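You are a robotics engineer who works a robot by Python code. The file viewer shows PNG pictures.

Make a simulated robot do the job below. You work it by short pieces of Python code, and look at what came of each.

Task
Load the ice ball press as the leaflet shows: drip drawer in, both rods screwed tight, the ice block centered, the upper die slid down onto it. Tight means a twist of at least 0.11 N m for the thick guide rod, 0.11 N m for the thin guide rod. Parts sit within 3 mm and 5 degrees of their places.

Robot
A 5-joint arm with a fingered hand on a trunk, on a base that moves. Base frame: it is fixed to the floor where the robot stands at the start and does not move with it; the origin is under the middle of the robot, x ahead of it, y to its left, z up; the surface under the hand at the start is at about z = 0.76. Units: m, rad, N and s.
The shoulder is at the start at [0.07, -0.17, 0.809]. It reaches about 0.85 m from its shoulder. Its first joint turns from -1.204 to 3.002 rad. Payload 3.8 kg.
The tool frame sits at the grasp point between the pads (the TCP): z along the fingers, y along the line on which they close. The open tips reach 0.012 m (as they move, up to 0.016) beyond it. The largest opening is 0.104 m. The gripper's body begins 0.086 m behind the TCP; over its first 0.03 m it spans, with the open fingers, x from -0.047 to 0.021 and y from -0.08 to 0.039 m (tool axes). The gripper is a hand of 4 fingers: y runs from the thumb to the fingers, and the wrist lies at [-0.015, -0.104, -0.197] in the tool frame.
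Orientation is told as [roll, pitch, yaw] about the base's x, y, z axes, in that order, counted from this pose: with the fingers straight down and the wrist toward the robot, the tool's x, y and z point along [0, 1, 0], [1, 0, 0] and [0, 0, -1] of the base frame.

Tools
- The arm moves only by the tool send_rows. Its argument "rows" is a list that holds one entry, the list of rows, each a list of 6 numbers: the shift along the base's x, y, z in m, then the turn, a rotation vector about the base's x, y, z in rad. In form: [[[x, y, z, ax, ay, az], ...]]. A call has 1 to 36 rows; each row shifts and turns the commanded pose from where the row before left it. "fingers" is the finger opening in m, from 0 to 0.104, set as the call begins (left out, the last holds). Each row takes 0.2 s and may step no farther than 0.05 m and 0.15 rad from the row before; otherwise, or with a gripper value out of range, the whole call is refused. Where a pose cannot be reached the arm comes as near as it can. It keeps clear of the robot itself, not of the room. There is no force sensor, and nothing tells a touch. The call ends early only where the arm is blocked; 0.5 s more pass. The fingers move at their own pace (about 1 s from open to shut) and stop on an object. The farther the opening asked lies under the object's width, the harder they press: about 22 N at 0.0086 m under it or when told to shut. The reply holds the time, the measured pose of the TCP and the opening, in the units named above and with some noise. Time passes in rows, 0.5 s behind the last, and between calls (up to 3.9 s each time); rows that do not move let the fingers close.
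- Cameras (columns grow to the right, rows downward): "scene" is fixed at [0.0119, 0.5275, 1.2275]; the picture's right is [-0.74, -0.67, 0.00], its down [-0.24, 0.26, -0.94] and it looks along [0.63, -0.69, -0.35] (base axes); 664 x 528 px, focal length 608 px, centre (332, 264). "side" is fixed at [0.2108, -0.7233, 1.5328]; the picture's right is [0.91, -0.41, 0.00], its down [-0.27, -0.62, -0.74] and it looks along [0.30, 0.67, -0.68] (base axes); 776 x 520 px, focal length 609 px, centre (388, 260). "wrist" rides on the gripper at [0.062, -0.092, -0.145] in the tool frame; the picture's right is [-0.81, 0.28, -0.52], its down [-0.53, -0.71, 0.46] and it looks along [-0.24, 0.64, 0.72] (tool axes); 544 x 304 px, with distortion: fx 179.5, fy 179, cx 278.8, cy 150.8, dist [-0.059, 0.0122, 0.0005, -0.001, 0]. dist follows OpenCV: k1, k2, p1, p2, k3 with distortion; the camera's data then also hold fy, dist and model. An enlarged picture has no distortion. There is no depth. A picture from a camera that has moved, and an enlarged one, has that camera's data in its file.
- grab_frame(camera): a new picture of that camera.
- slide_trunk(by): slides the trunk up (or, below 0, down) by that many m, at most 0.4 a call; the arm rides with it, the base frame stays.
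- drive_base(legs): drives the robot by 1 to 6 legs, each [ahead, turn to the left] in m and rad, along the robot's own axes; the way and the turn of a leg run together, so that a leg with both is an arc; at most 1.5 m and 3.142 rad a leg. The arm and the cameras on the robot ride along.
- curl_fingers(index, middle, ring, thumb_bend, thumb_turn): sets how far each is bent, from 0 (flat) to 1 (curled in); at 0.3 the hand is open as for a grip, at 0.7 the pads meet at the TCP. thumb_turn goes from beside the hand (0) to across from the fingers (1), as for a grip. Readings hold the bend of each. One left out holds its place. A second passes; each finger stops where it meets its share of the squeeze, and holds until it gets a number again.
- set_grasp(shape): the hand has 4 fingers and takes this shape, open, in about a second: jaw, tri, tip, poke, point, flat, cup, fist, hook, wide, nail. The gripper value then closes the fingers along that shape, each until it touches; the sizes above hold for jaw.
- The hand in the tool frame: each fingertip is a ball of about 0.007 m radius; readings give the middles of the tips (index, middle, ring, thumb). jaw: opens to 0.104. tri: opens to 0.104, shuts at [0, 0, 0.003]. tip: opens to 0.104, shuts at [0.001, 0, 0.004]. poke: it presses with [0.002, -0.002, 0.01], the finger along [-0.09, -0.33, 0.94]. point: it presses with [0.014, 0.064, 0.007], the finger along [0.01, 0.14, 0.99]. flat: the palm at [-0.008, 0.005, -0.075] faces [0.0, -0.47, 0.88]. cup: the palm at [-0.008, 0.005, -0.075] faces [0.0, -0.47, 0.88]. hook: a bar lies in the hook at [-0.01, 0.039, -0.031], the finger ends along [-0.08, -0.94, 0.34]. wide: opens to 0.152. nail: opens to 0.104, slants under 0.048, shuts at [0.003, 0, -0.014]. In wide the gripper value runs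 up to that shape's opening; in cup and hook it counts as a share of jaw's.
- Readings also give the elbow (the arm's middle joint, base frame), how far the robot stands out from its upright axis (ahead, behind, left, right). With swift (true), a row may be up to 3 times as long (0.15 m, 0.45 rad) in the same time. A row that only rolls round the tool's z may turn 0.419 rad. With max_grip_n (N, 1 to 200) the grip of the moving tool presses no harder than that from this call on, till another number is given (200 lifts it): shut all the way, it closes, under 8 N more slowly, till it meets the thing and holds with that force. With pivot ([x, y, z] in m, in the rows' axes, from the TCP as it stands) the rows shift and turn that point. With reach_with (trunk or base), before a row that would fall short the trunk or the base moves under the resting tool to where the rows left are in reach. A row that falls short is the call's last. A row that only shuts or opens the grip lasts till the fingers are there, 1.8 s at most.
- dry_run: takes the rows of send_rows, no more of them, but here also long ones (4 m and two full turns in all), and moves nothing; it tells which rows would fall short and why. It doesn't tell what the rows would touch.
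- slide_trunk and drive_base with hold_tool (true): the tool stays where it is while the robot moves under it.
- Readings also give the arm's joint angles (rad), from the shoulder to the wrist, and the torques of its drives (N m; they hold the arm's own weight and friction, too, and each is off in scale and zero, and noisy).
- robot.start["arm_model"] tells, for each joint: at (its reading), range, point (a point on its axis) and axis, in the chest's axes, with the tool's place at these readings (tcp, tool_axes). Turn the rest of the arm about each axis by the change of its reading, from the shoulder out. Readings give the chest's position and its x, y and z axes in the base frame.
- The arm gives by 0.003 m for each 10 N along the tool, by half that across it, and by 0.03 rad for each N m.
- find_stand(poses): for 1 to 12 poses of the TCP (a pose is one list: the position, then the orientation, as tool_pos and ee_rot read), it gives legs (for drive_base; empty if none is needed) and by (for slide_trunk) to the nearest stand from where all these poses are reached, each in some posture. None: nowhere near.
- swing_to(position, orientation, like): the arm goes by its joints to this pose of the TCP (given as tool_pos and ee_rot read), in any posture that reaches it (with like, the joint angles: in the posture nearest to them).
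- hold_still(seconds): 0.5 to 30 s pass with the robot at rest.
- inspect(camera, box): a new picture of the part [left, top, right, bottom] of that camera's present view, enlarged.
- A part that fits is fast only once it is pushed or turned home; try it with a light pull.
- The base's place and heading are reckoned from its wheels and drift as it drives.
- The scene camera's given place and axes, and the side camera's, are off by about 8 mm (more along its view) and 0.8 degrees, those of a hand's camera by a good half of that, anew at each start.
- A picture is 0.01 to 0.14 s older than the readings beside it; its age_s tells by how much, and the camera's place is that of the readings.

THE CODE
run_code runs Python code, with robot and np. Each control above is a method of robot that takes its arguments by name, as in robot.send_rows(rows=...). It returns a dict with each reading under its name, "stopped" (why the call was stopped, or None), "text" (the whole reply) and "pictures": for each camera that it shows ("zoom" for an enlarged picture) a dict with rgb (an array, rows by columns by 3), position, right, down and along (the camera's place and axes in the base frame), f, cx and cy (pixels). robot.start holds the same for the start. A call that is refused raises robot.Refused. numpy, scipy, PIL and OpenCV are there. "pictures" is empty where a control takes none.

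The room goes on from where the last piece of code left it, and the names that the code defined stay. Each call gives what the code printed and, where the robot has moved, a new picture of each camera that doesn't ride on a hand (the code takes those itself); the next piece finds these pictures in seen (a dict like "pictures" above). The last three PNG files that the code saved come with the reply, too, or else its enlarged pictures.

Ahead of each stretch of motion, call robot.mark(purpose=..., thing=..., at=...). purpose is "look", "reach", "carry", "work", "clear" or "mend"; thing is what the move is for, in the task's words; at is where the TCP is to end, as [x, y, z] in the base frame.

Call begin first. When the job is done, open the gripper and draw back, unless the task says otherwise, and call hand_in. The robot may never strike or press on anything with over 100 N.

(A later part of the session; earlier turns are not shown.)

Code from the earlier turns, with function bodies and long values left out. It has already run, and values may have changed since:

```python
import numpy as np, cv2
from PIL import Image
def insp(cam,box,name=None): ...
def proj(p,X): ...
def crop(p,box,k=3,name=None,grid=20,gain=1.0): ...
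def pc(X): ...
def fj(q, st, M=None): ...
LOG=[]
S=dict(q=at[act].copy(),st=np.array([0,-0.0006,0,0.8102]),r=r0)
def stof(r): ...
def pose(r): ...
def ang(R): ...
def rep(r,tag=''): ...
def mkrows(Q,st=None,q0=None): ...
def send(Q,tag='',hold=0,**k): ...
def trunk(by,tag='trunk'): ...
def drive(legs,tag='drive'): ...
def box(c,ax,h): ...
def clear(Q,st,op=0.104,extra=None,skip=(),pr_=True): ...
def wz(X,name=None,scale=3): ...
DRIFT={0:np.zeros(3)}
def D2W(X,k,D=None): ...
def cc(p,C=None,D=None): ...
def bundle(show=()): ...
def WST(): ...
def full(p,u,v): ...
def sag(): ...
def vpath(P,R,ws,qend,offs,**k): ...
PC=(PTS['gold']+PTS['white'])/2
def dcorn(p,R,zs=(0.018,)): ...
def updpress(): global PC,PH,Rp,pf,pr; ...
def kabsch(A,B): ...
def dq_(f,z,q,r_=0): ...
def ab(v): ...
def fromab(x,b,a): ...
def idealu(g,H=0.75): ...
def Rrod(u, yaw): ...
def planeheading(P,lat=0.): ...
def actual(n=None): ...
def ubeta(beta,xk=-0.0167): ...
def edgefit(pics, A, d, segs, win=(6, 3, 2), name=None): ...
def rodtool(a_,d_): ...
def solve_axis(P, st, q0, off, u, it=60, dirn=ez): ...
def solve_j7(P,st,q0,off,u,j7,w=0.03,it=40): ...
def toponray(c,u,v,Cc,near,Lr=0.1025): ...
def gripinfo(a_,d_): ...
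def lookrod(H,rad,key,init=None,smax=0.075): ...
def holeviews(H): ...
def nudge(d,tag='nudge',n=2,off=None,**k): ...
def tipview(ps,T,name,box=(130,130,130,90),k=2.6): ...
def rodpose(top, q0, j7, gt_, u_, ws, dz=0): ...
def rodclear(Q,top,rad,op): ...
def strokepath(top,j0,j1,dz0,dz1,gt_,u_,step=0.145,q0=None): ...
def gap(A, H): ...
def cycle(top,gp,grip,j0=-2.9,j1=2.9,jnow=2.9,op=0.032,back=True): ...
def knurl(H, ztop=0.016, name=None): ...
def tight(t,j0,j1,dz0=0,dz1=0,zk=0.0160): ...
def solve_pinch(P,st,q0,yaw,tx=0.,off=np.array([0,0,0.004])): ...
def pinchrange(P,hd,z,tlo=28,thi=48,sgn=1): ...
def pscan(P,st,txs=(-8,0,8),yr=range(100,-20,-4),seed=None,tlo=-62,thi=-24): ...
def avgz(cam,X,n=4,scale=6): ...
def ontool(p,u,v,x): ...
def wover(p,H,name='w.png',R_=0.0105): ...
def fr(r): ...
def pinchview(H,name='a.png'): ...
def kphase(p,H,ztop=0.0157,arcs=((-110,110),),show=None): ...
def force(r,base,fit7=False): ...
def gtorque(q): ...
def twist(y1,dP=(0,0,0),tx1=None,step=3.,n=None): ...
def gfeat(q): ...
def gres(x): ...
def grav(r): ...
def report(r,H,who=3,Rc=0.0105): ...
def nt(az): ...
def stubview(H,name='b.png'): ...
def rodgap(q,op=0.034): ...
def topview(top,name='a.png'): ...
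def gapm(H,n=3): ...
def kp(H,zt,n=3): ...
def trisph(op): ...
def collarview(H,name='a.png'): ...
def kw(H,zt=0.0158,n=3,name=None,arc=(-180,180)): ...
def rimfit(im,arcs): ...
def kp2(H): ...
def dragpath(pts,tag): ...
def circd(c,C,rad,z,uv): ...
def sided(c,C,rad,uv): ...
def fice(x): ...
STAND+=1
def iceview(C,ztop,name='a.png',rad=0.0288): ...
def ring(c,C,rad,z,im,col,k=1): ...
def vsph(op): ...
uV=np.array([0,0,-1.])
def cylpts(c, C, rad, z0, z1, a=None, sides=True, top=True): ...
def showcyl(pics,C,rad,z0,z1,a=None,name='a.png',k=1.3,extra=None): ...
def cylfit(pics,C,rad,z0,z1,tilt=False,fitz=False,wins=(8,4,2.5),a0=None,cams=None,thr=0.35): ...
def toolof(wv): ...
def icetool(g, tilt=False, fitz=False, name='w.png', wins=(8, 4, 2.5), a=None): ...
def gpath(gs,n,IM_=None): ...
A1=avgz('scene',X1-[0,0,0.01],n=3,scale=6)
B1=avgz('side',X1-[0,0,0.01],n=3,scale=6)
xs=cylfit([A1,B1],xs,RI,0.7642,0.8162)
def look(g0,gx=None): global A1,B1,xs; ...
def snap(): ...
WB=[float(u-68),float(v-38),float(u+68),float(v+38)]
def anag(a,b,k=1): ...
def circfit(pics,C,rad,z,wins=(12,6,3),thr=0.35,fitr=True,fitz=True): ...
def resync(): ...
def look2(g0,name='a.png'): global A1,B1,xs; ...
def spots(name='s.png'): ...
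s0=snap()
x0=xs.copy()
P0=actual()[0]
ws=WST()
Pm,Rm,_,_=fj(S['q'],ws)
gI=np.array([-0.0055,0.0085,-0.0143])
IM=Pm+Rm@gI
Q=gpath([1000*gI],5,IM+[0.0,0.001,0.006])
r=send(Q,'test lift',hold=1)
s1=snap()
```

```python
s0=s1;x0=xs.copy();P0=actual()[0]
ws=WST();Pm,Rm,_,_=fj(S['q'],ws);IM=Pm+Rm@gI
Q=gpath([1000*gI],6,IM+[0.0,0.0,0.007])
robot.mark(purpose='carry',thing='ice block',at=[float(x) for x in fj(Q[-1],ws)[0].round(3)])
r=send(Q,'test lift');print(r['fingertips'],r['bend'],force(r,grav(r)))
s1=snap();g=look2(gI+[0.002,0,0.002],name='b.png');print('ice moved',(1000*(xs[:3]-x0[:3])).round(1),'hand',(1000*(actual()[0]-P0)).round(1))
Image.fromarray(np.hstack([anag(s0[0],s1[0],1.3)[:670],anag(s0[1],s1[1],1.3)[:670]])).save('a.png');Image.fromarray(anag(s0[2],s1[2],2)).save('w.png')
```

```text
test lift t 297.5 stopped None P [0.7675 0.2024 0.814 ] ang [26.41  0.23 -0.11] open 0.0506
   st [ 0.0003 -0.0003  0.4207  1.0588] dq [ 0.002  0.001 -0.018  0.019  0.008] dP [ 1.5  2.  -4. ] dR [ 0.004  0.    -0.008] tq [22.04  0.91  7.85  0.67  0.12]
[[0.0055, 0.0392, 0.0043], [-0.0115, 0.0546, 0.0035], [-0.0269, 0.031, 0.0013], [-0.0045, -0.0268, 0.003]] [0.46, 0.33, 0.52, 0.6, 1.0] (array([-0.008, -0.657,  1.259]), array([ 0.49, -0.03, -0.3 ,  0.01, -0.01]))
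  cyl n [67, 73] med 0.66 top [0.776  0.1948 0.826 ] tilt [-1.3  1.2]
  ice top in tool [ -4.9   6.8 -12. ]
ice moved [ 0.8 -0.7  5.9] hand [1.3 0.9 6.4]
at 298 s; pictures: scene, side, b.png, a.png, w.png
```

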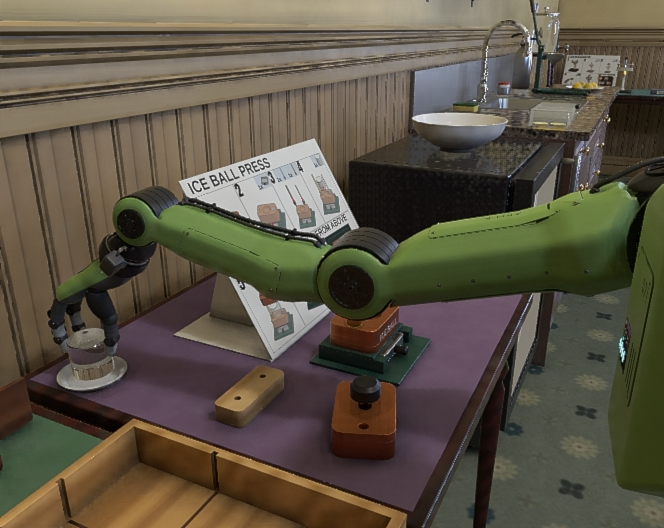

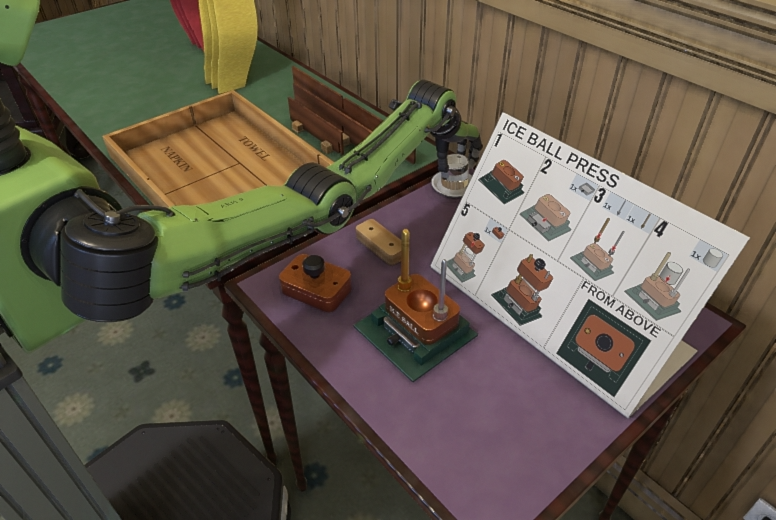

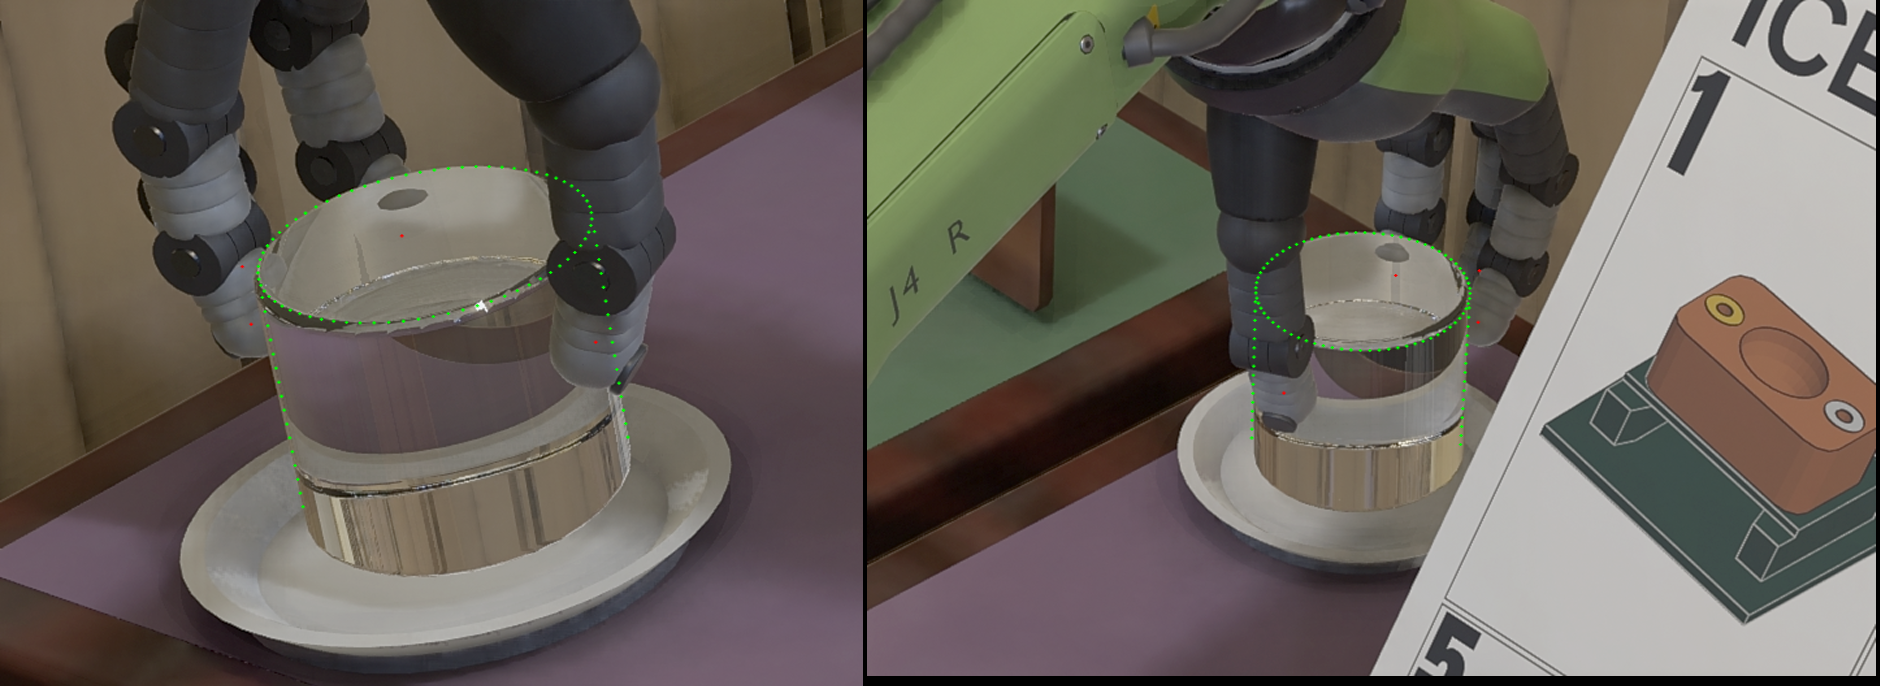

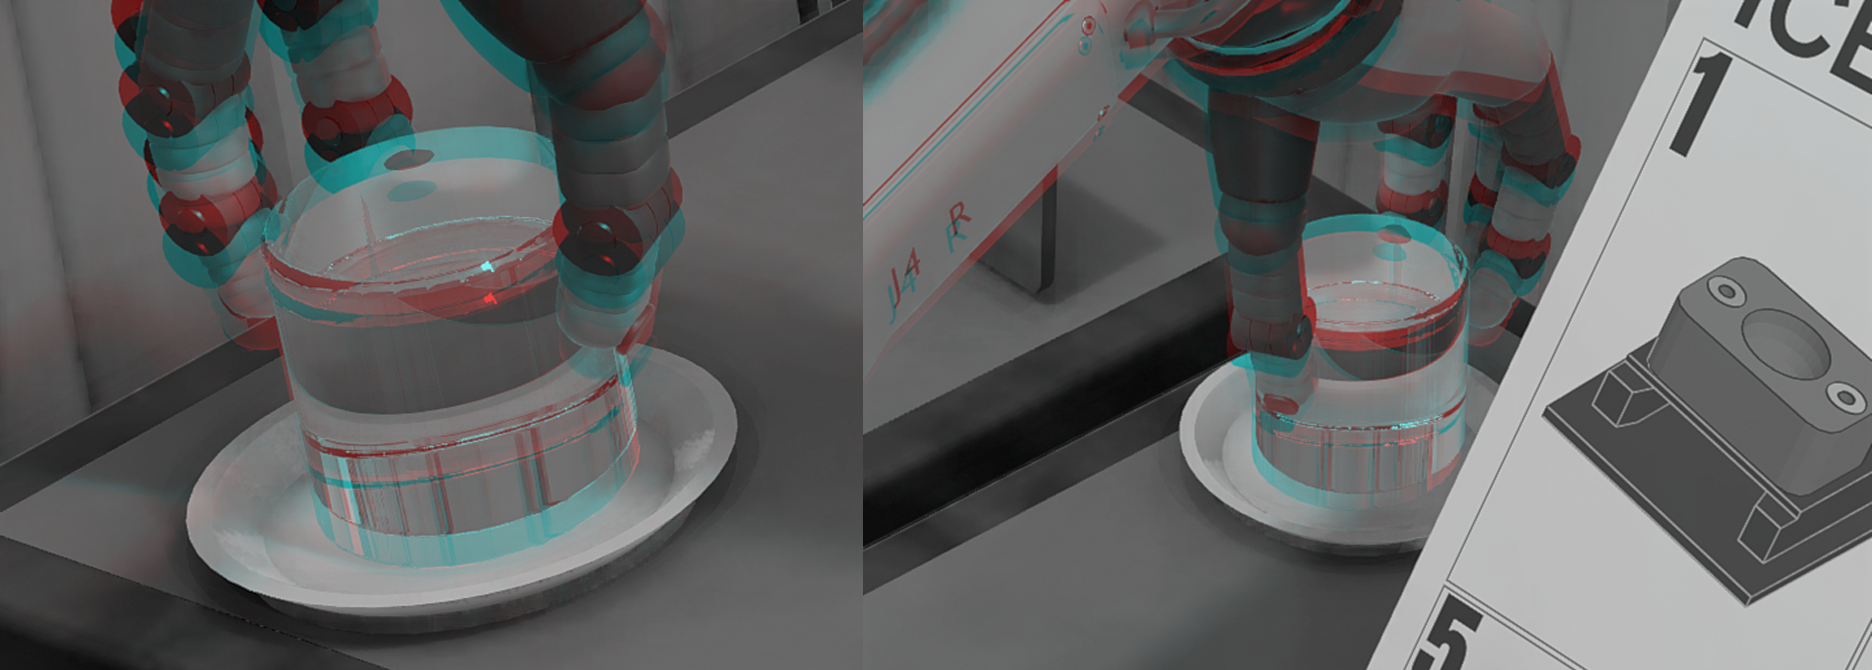

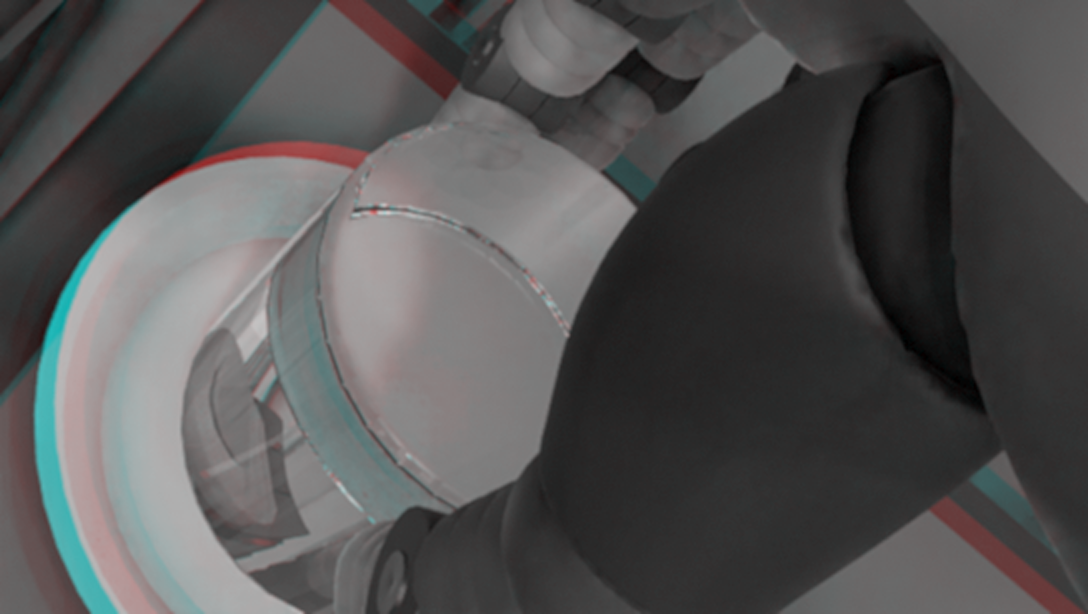

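```python
for (t0,a,_),(t1,b,_) in zip(LOG,LOG[1:]):
    dz=b['chest position'][2]-a['chest position'][2];dh=b['robot x, y, heading'][2]-a['robot x, y, heading'][2]
    if abs(dz)>0.004 or abs(dh)>0.02:print(t1[:10].ljust(10),'dt',round(b['clock']-a['clock'],1),'dz',round(dz,3),'dh',round(dh,3))
print(LOG[-1][1]['text'][:50])
handsph=lambda op:vsph(0.025)
ICES=np.array([[-0.005,0.007,z,0.03] for z in(0.0,0.014)])
for cz in(1.058,1.12,1.2,1.27,1.32):
  for z in(0.879,0.93,1.005):
    st=np.array([0,0,0.07,cz]);q,ep,et=solve_axis(np.r_[PC[:2],z],st,[0.6,0,1.2,-1.0,0],np.array([-0.005,0.007,-0.012]),uV)
    print(cz,z,q.round(2),(1000*ep).round(0),round(et,1),ang(fj(q,st)[1]))
```

```text
trunk      dt 1.9 dz 0.117 dh 0.0
drive      dt 2.1 dz 0.0 dh 0.518
trunk      dt 1.3 dz 0.065 dh 0.0
drive      dt 1.5 dz -0.001 dh -0.3
drive      dt 1.3 dz 0.0 dh 0.2
trunk      dt 0.8 dz 0.005 dh 0.0
trunk      dt 1.0 dz 0.02 dh 0.0
trunk      dt 1.2 dz 0.056 dh 0.0
drive      dt 1.5 dz 0.0 dh -0.263
drive      dt 1.8 dz 0.0 dh 0.356
trunk      dt 2.3 dz -0.161 dh 0.0
trunk      dt 1.9 dz 0.114 dh 0.0
trunk      dt 1.2 dz -0.047 dh 0.0
trunk      dt 0.9 dz 0.007 dh 0.0
trunk      dt 1.6 dz 0.085 dh 0.0
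drive      dt 2.0 dz 0.0 dh -0.519
trunk      dt 0.8 dz -0.013 dh 0.0
drive      dt 1.9 dz 0.0 dh 0.431
hold       dt 2.8 dz -0.058 dh 0.0
trunk      dt 4.1 dz -0.294 dh 0.0
trunk      dt 1.1 dz -0.047 dh 0.0
clock: 297.5
tool_pos: [0.7675, 0.2024, 0.814]
ee_
1.058 0.879 [ 0.65  0.02  2.19 -2.    0.03] [31.  2. 28.] 11.3 [  1.97   0.29 -11.26]
1.058 0.93 [ 0.81  0.02  2.2  -2.    0.03] [48.  4. 62.] 21.3 [  2.17   0.48 -21.32]
1.058 1.005 [ 1.07  0.02  2.19 -2.    0.02] [ 50.   4. 114.] 35.3 [  2.48   0.59 -35.29]
1.12 0.879 [ 0.47  0.02  2.16 -1.99  0.04] [-0. -0.  0.] 0.0 [1.8 0.  0. ]
1.12 0.93 [ 0.61  0.02  2.19 -2.    0.03] [26.  2. 22.] 9.1 [ 1.93  0.24 -9.12]
1.12 1.005 [ 0.86  0.02  2.2  -2.    0.03] [50.  4. 72.] 23.9 [  2.23   0.52 -23.88]
1.2 0.879 [ 0.29  0.02  2.08 -1.72  0.04] [0. 0. 0.] 0.0 [1.97 0.   0.  ]
1.2 0.93 [ 0.4   0.02  2.14 -1.89  0.04] [ 0.  0. -0.] 0.0 [1.85 0.   0.  ]
1.2 1.005 [ 0.6   0.02  2.18 -2.    0.03] [24.  2. 19.] 8.2 [ 1.92  0.21 -8.15]
1.27 0.879 [ 0.17  0.02  1.95 -1.48  0.04] [-0. -0.  0.] 0.0 [ 2.19  0.   -0.  ]
1.27 0.93 [ 0.25  0.02  2.05 -1.65  0.04] [-0. -0.  0.] 0.0 [2.03 0.   0.  ]
1.27 1.005 [ 0.41  0.02  2.14 -1.91  0.04] [0. 0. 0.] 0.0 [1.84 0.   0.  ]
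1.32 0.879 [ 0.12  0.02  1.83 -1.31  0.03] [-0. -0.  0.] 0.0 [ 2.35  0.   -0.  ]
1.32 0.93 [ 0.17  0.02  1.95 -1.48  0.04] [-0. -0.  0.] 0.0 [ 2.18  0.   -0.  ]
1.32 1.005 [ 0.3   0.02  2.09 -1.74  0.04] [ 0. -0. -0.] 0.0 [1.95 0.   0.  ]
at 298 s; pictures: none, as the robot has not moved
```

```python
def wsnap():
    w=[insp('wrist',WB) for _ in range(2)];p=dict(w[0]);p['rgb']=np.mean([q['rgb'].astype(float) for q in w],0).astype(np.uint8);p['cam']='wrist';p['stand']=STAND;return p
WREF=s1[2];P0=actual()[0]
robot.mark(purpose='carry',thing='ice block',at=[float(x) for x in (P0+[0,0,0.012]).round(3)])
r=trunk(0.012);print(r['fingertips'],r['bend']);resync()
w=wsnap();Image.fromarray(anag(WREF,w,2)).save('w.png')
g=look2(np.array([-0.0045,0.0075,-0.012]),name='b.png')
```

```text
trunk t 298.4 stopped None P [0.7663 0.201  0.8257] ang [26.47  0.29 -0.23] open 0.0506
   st [0.0001 0.0007 0.4207 1.0702] dq [ 0.    -0.001 -0.014  0.017  0.01 ] dP [ 0.5 -0.4 -3.7] dR [ 0.006 -0.001 -0.007] tq [23.09  0.32  7.81  0.74  0.17]
[[0.0055, 0.0392, 0.0043], [-0.0115, 0.0546, 0.0035], [-0.0269, 0.031, 0.0013], [-0.0045, -0.0268, 0.003]] [0.46, 0.33, 0.52, 0.6, 1.0]
resync [-0.  0.  0.] [0. 0. 0.]
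  cyl n [73, 69] med 0.78 top [0.7754 0.1956 0.8381] tilt [-1.   1.6]
  ice top in tool [ -3.2   8.3 -12.4]
at 298 s; pictures: scene, side, w.png, b.png
```

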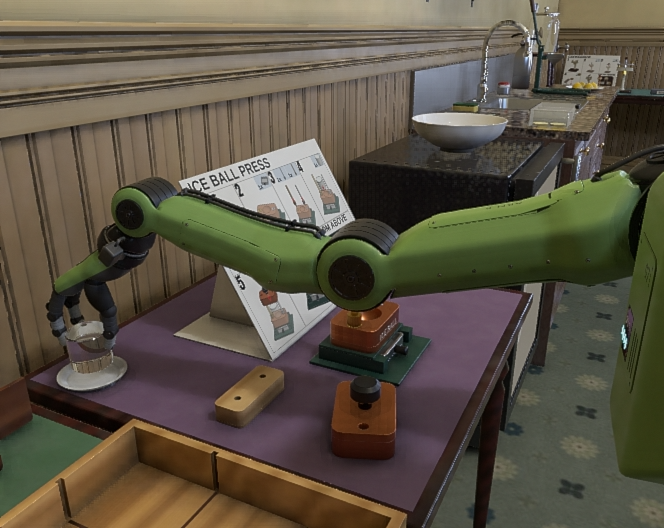

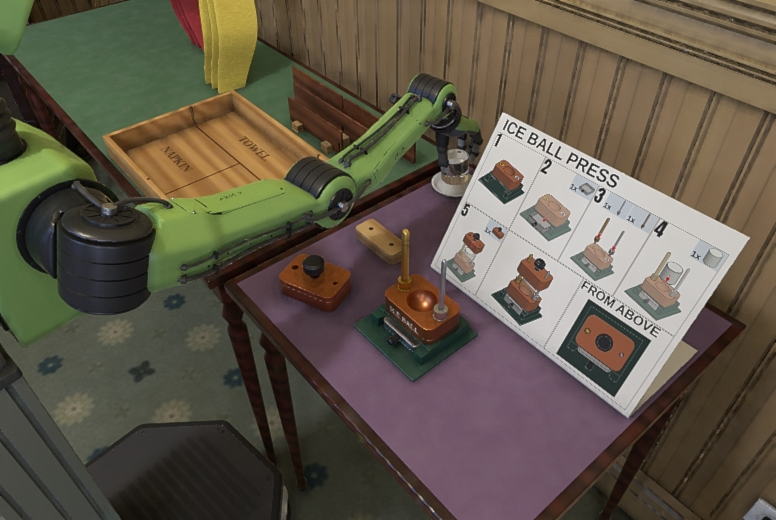

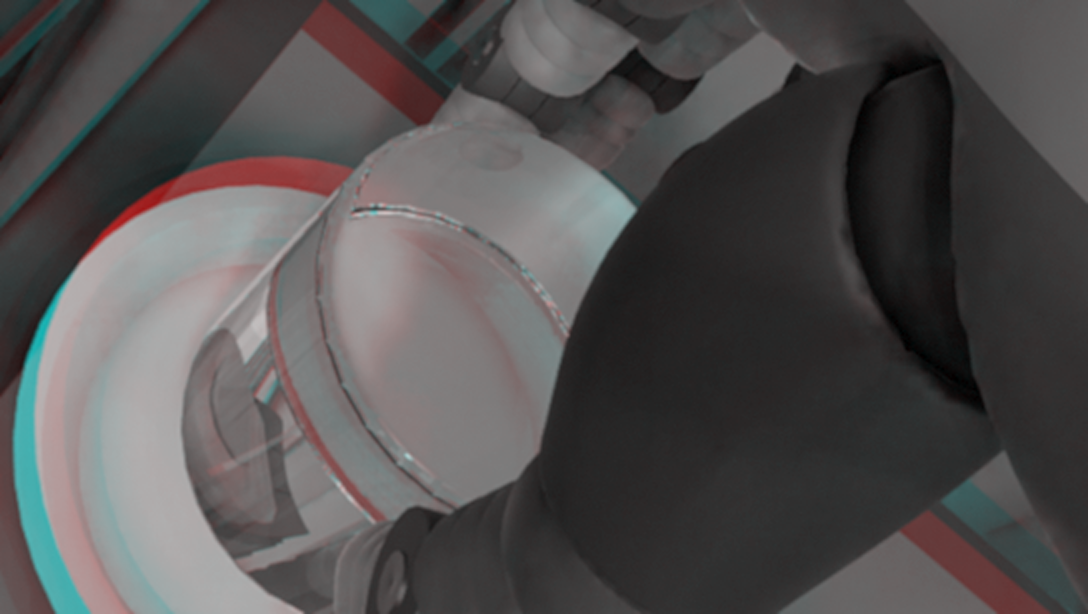

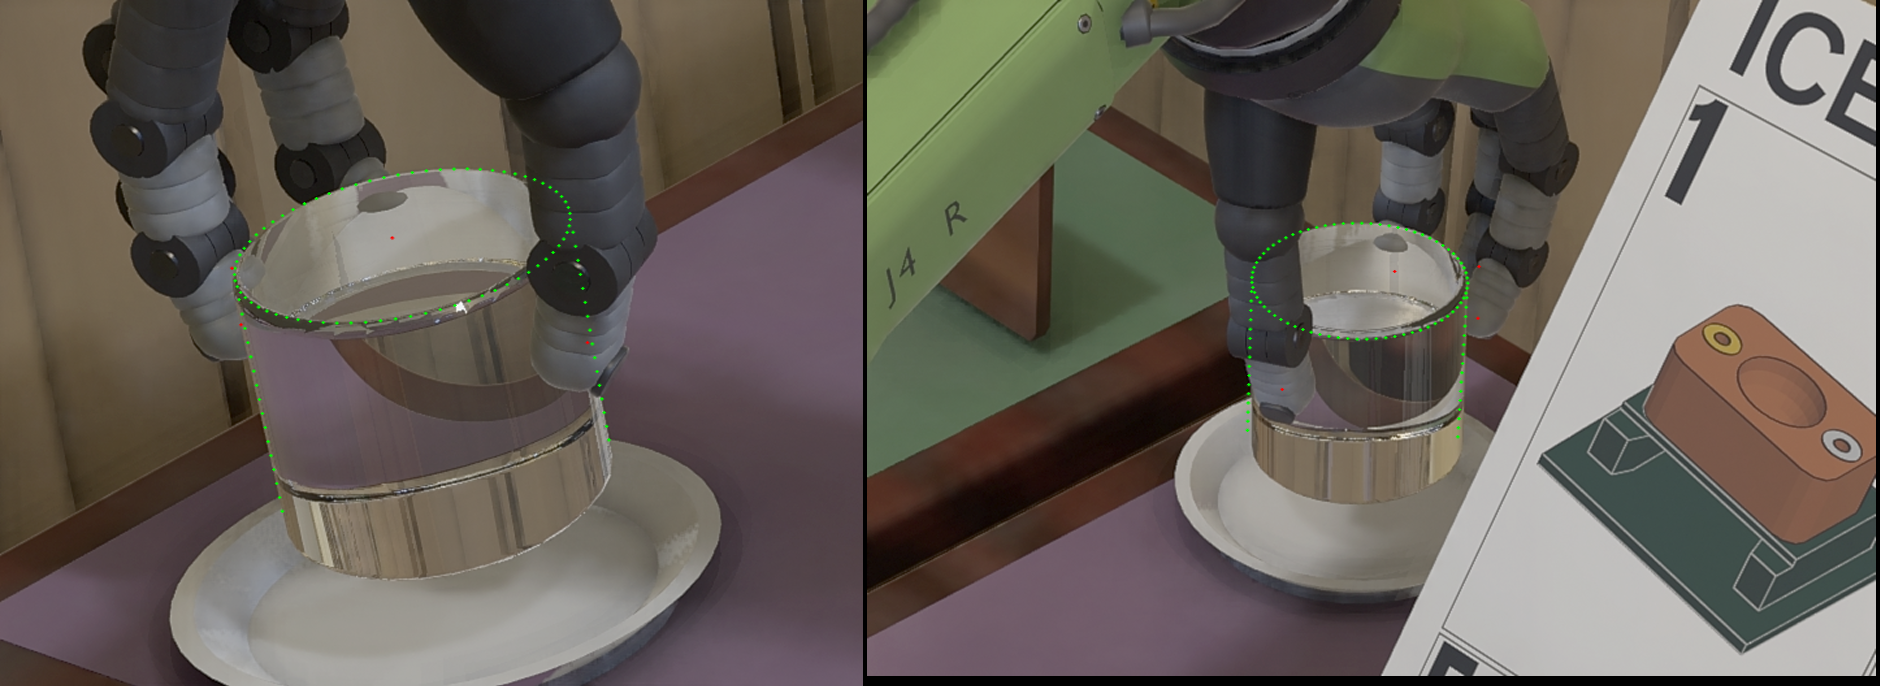

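```python
P0=actual()[0];ws=WST()
Ws=[ws+[0,0,0,d] for d in np.linspace(0,0.2,6)];clear([S['q']]*6,np.array(Ws),extra=ICES,skip=('ice',))
robot.mark(purpose='carry',thing='ice block',at=[float(x) for x in (P0+[0,0,0.2]).round(3)])
r=trunk(0.2);print(r['fingertips'],r['bend']);resync()
w=wsnap();Image.fromarray(anag(WREF,w,2)).save('w.png')
```

```text
{'table': (0.025, 0, 25), 'leaf': (0.065, 0, 22), 'thick': (0.063, 0, 26), 'die': (0.069, 0, 26)}
trunk t 301.6 stopped None P [0.7658 0.2016 1.024 ] ang [26.47  0.29 -0.23] open 0.0506
   st [ 0.0013 -0.0001  0.4207  1.2727] dq [-0.002 -0.001 -0.021  0.025  0.008] dP [-1.2  1.  -8.5] dR [ 0.006 -0.001 -0.007] tq [22.72  0.65  7.65  0.68  0.16]
[[0.0055, 0.0392, 0.0043], [-0.0115, 0.0546, 0.0035], [-0.0269, 0.031, 0.0013], [-0.0045, -0.0268, 0.003]] [0.46, 0.33, 0.52, 0.6, 1.0]
resync [ 0. -0.  0.] [0. 0. 0.]
at 302 s; pictures: scene, side, w.png
```

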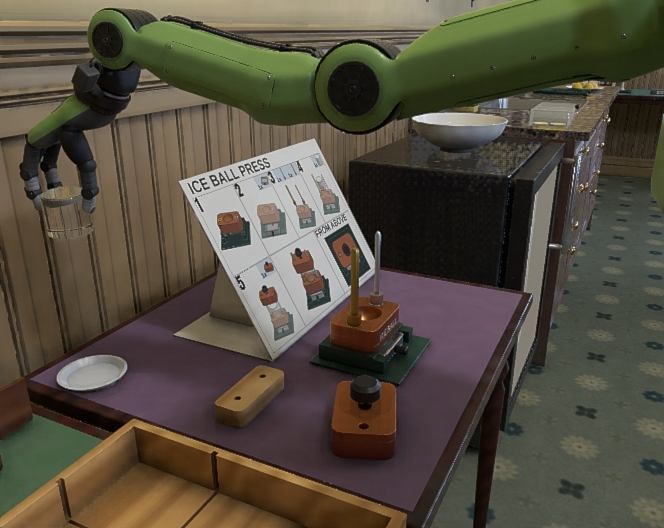

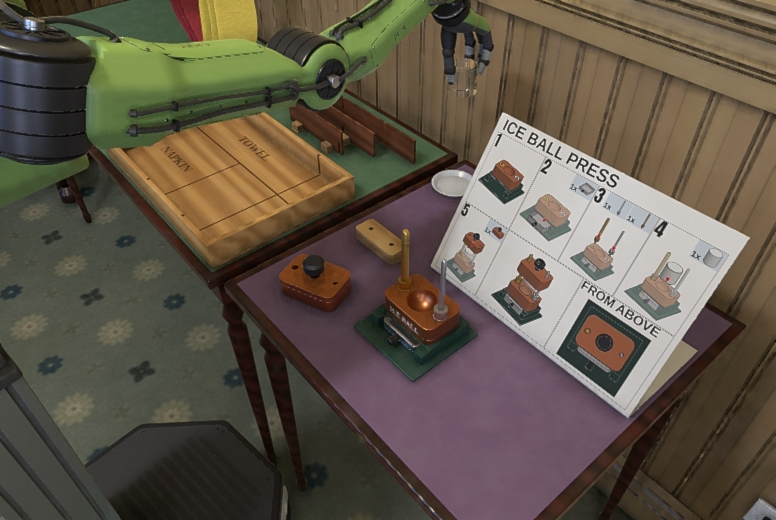

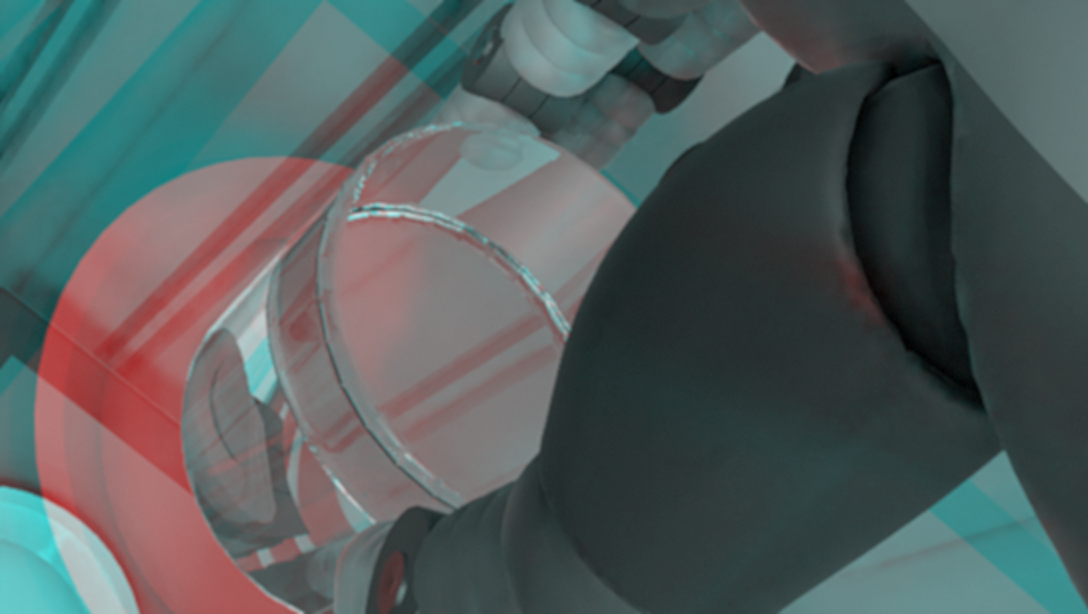

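```python
gI=np.array([-0.0045,0.0075,-0.012]);ws=WST();HDI=-0.085
stf=np.array([ws[0],ws[1],HDI,ws[3]])
qf,ep,et=solve_axis(np.r_[PC[:2],1.022],stf,[0.41,-0.1,2.1,-1.9,0],gI,uV);print(qf.round(3),ep,et,ang(fj(qf,stf)[1]))
for z in(0.95,0.879):
    q,ep,et=solve_axis(np.r_[PC[:2],z],stf,qf,gI,uV);print(z,q.round(2),ang(fj(q,stf)[1]),clear([q],stf,skip=('ice',),pr_=False)['thin'])
def icepos(q,st):p_,R_,_,_=fj(q,st);return p_+R_@gI
Xa,Xb=icepos(S['q'],ws),icepos(qf,ws);print(Xa,Xb)
def cart(Xa,Xb,n,st,q0,u0=None,u1=None):
    t=np.arange(1,n+1)/n;u=10*t**3-15*t**4+6*t**5;u=0.6*u+0.4*(t*t*(3-2*t));Q=[];q=q0
    for s in u:
        uu=uV if u0 is None else u0+(u1-u0)*s
        q,ep,et=solve_axis(Xa+(Xb-Xa)*s,st,q,gI,uu/np.linalg.norm(uu));assert np.linalg.norm(ep)<3e-4 and et<0.2,(s,ep,et);Q.append(q)
    return np.array(Q)
Q=cart(Xa,Xb,15,ws,S['q']);print(np.abs(np.diff(np.vstack([S['q'],Q]),axis=0)).max(0).round(2))
clear(Q,ws,extra=ICES,skip=('ice',))
clear([qf]*12,np.array([[ws[0],ws[1],h,ws[3]] for h in np.linspace(ws[2],HDI,12)]),extra=ICES,skip=('ice',))
print(robot.dry_run(rows=[mkrows(Q)])['text'][:600])
```

```text
[ 0.502 -0.184  2.029 -1.91  -0.269] [-0. -0.  0.] 8.537736462515939e-07 [12.66  0.   -0.  ]
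0.95 [ 0.35 -0.18  1.96 -1.68 -0.28] [11.53 -0.    0.  ] (0.017, 0, 10)
0.879 [ 0.24 -0.17  1.83 -1.45 -0.27] [ 9.93 -0.    0.  ] (0.006, 0, 19)
[0.7733 0.1918 1.0409] [0.532  0.1423 1.022 ]
[0.08 0.02 0.15 0.08 0.03]
{}
{'thick': (0.024, 9, 25), 'thin': (0.034, 11, 25)}
every row is in reach
fingertips at the last pose, as now bent (base frame): [[0.552, 0.178, 1.004], [0.575, 0.176, 1.004], [0.567, 0.148, 1.007], [0.509, 0.128, 1.003]]
at 302 s; pictures: scene, side
```

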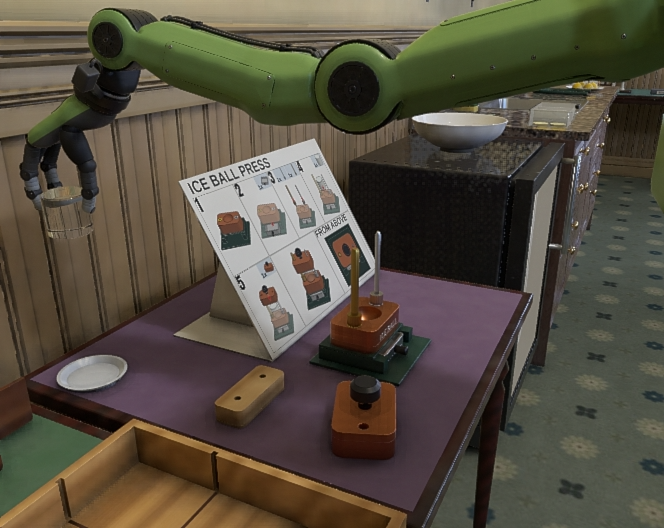

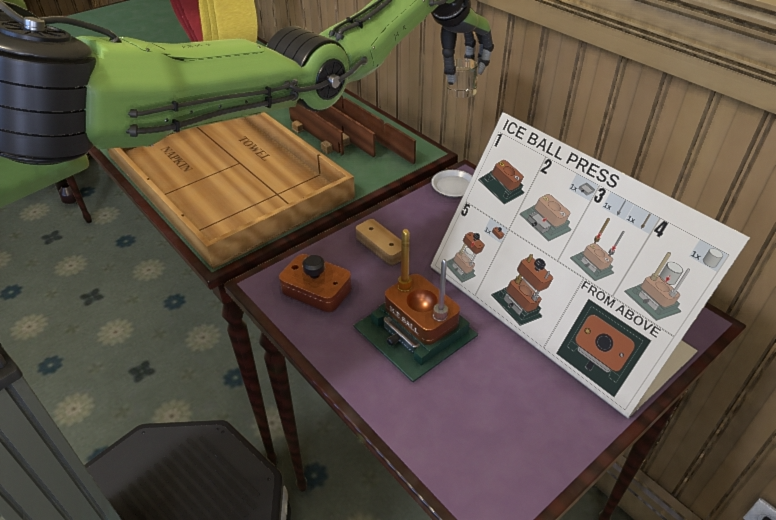

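```python
Q=cart(Xa,Xb,18,ws,S['q'])
robot.mark(purpose='carry',thing='ice block',at=[float(x) for x in fj(qf,stf)[0].round(3)])
r=send(Q,'draw in');print(r['fingertips'],r['bend'])
w=wsnap();Image.fromarray(anag(WREF,w,2)).save('w.png')
g=look2(gI,name='b.png')
```

```text
draw in t 305.6 stopped None P [0.5249 0.1482 1.0058] ang [40.91  0.34  0.11] open 0.0506
   st [ 0.0009 -0.0002  0.4207  1.2728] dq [-0.006  0.002 -0.008  0.015  0.011] dP [-0.8  1.  -5.4] dR [ 0.003  0.005 -0.013] tq [13.65 -2.11  5.58  0.75  0.12]
[[0.0055, 0.0392, 0.0043], [-0.0115, 0.0546, 0.0035], [-0.0269, 0.031, 0.0013], [-0.0045, -0.0268, 0.003]] [0.46, 0.33, 0.52, 0.6, 1.0]
  cyl n [71, 69] med 0.62 top [0.5332 0.1449 1.0183] tilt [-3.3  1. ]
  ice top in tool [ -4.5   7.1 -12.5]
at 306 s; pictures: scene, side, w.png, b.png
```

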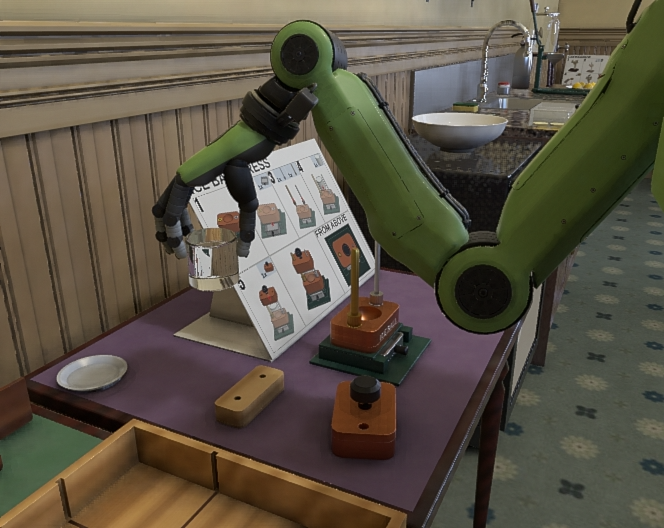

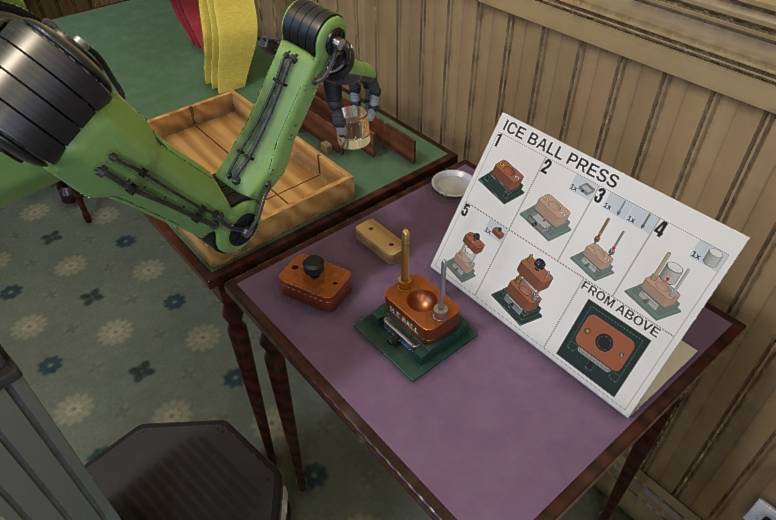

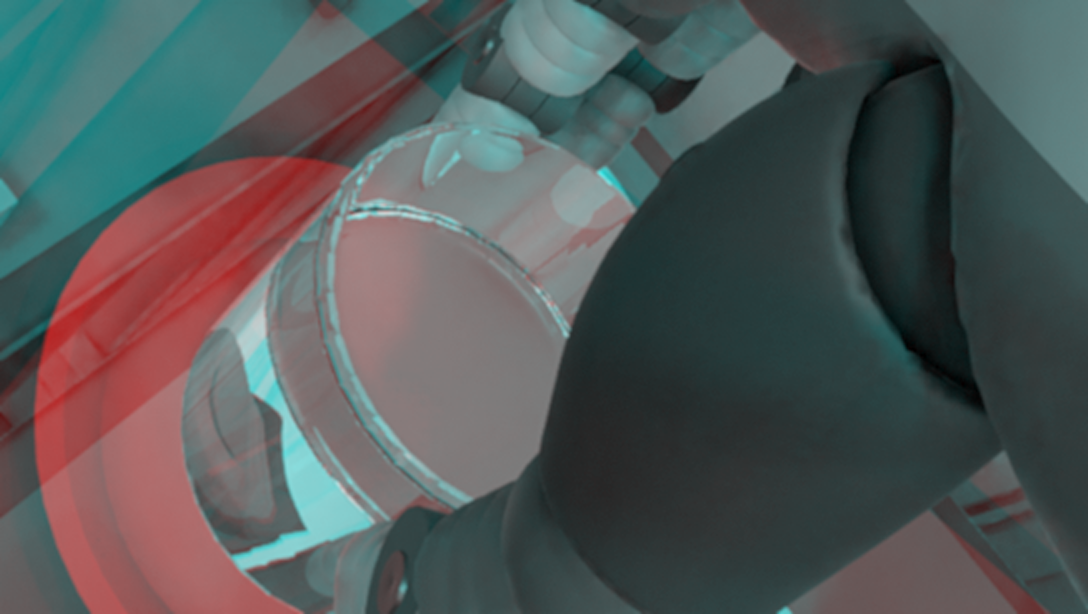

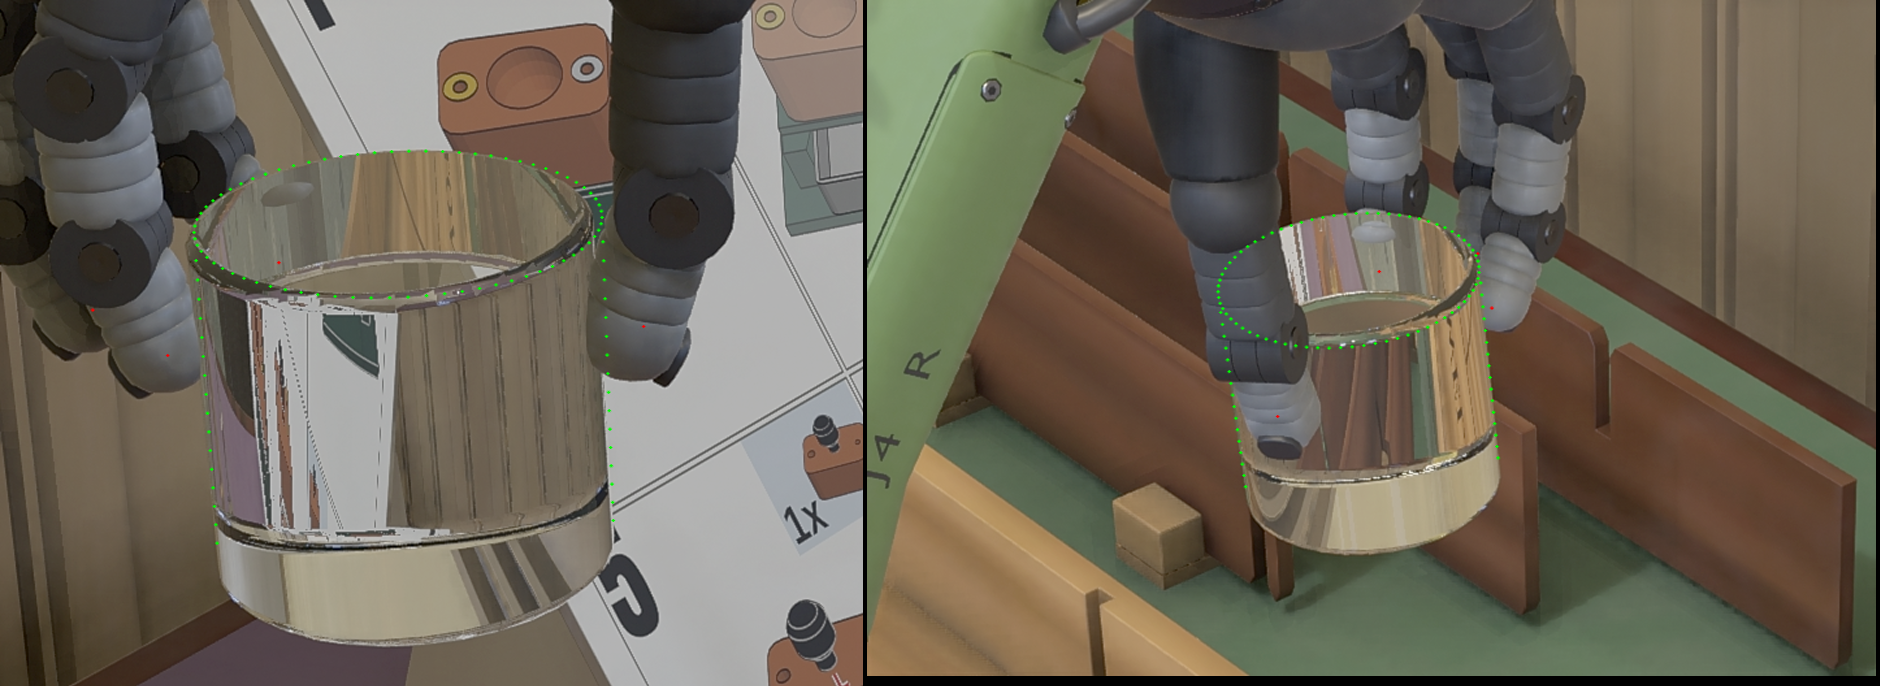

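```python
ws=WST();r=drive([[0.0,float(HDI-ws[2])]]);STAND+=1;DRIFT[STAND]=DRIFT[STAND-1].copy();print(r['fingertips'],r['bend'],WST())
w=wsnap();Image.fromarray(anag(WREF,w,2)).save('w.png')
g=look2(gI,name='b.png');print(pc(xs[:3]))
```

```text
drive t 307.6 stopped None P [ 0.5301 -0.1305  1.0056] ang [11.46  0.34  0.  ] open 0.0504
   st [ 0.001   0.0001 -0.0948  1.2728] dq [-0.008  0.002 -0.006  0.013  0.011] dP [-0.2 -0.1 -5.6] dR [ 0.006  0.001 -0.011] tq [14.05 -1.1   5.22  0.69  0.09]
[[0.0055, 0.0392, 0.0043], [-0.0115, 0.0546, 0.0035], [-0.0269, 0.031, 0.0013], [-0.0045, -0.0268, 0.003]] [0.46, 0.33, 0.52, 0.6, 1.0] [-0.0001 -0.0009 -0.1015  1.2716]
  cyl n [79, 71] med 0.57 top [ 0.536  -0.133   1.0181] tilt [-2.9  4.1]
  ice top in tool [  0.6   8.2 -12.5]
[   1.3281   -0.8994 1018.0865]
at 308 s; pictures: scene, side, w.png, b.png
```

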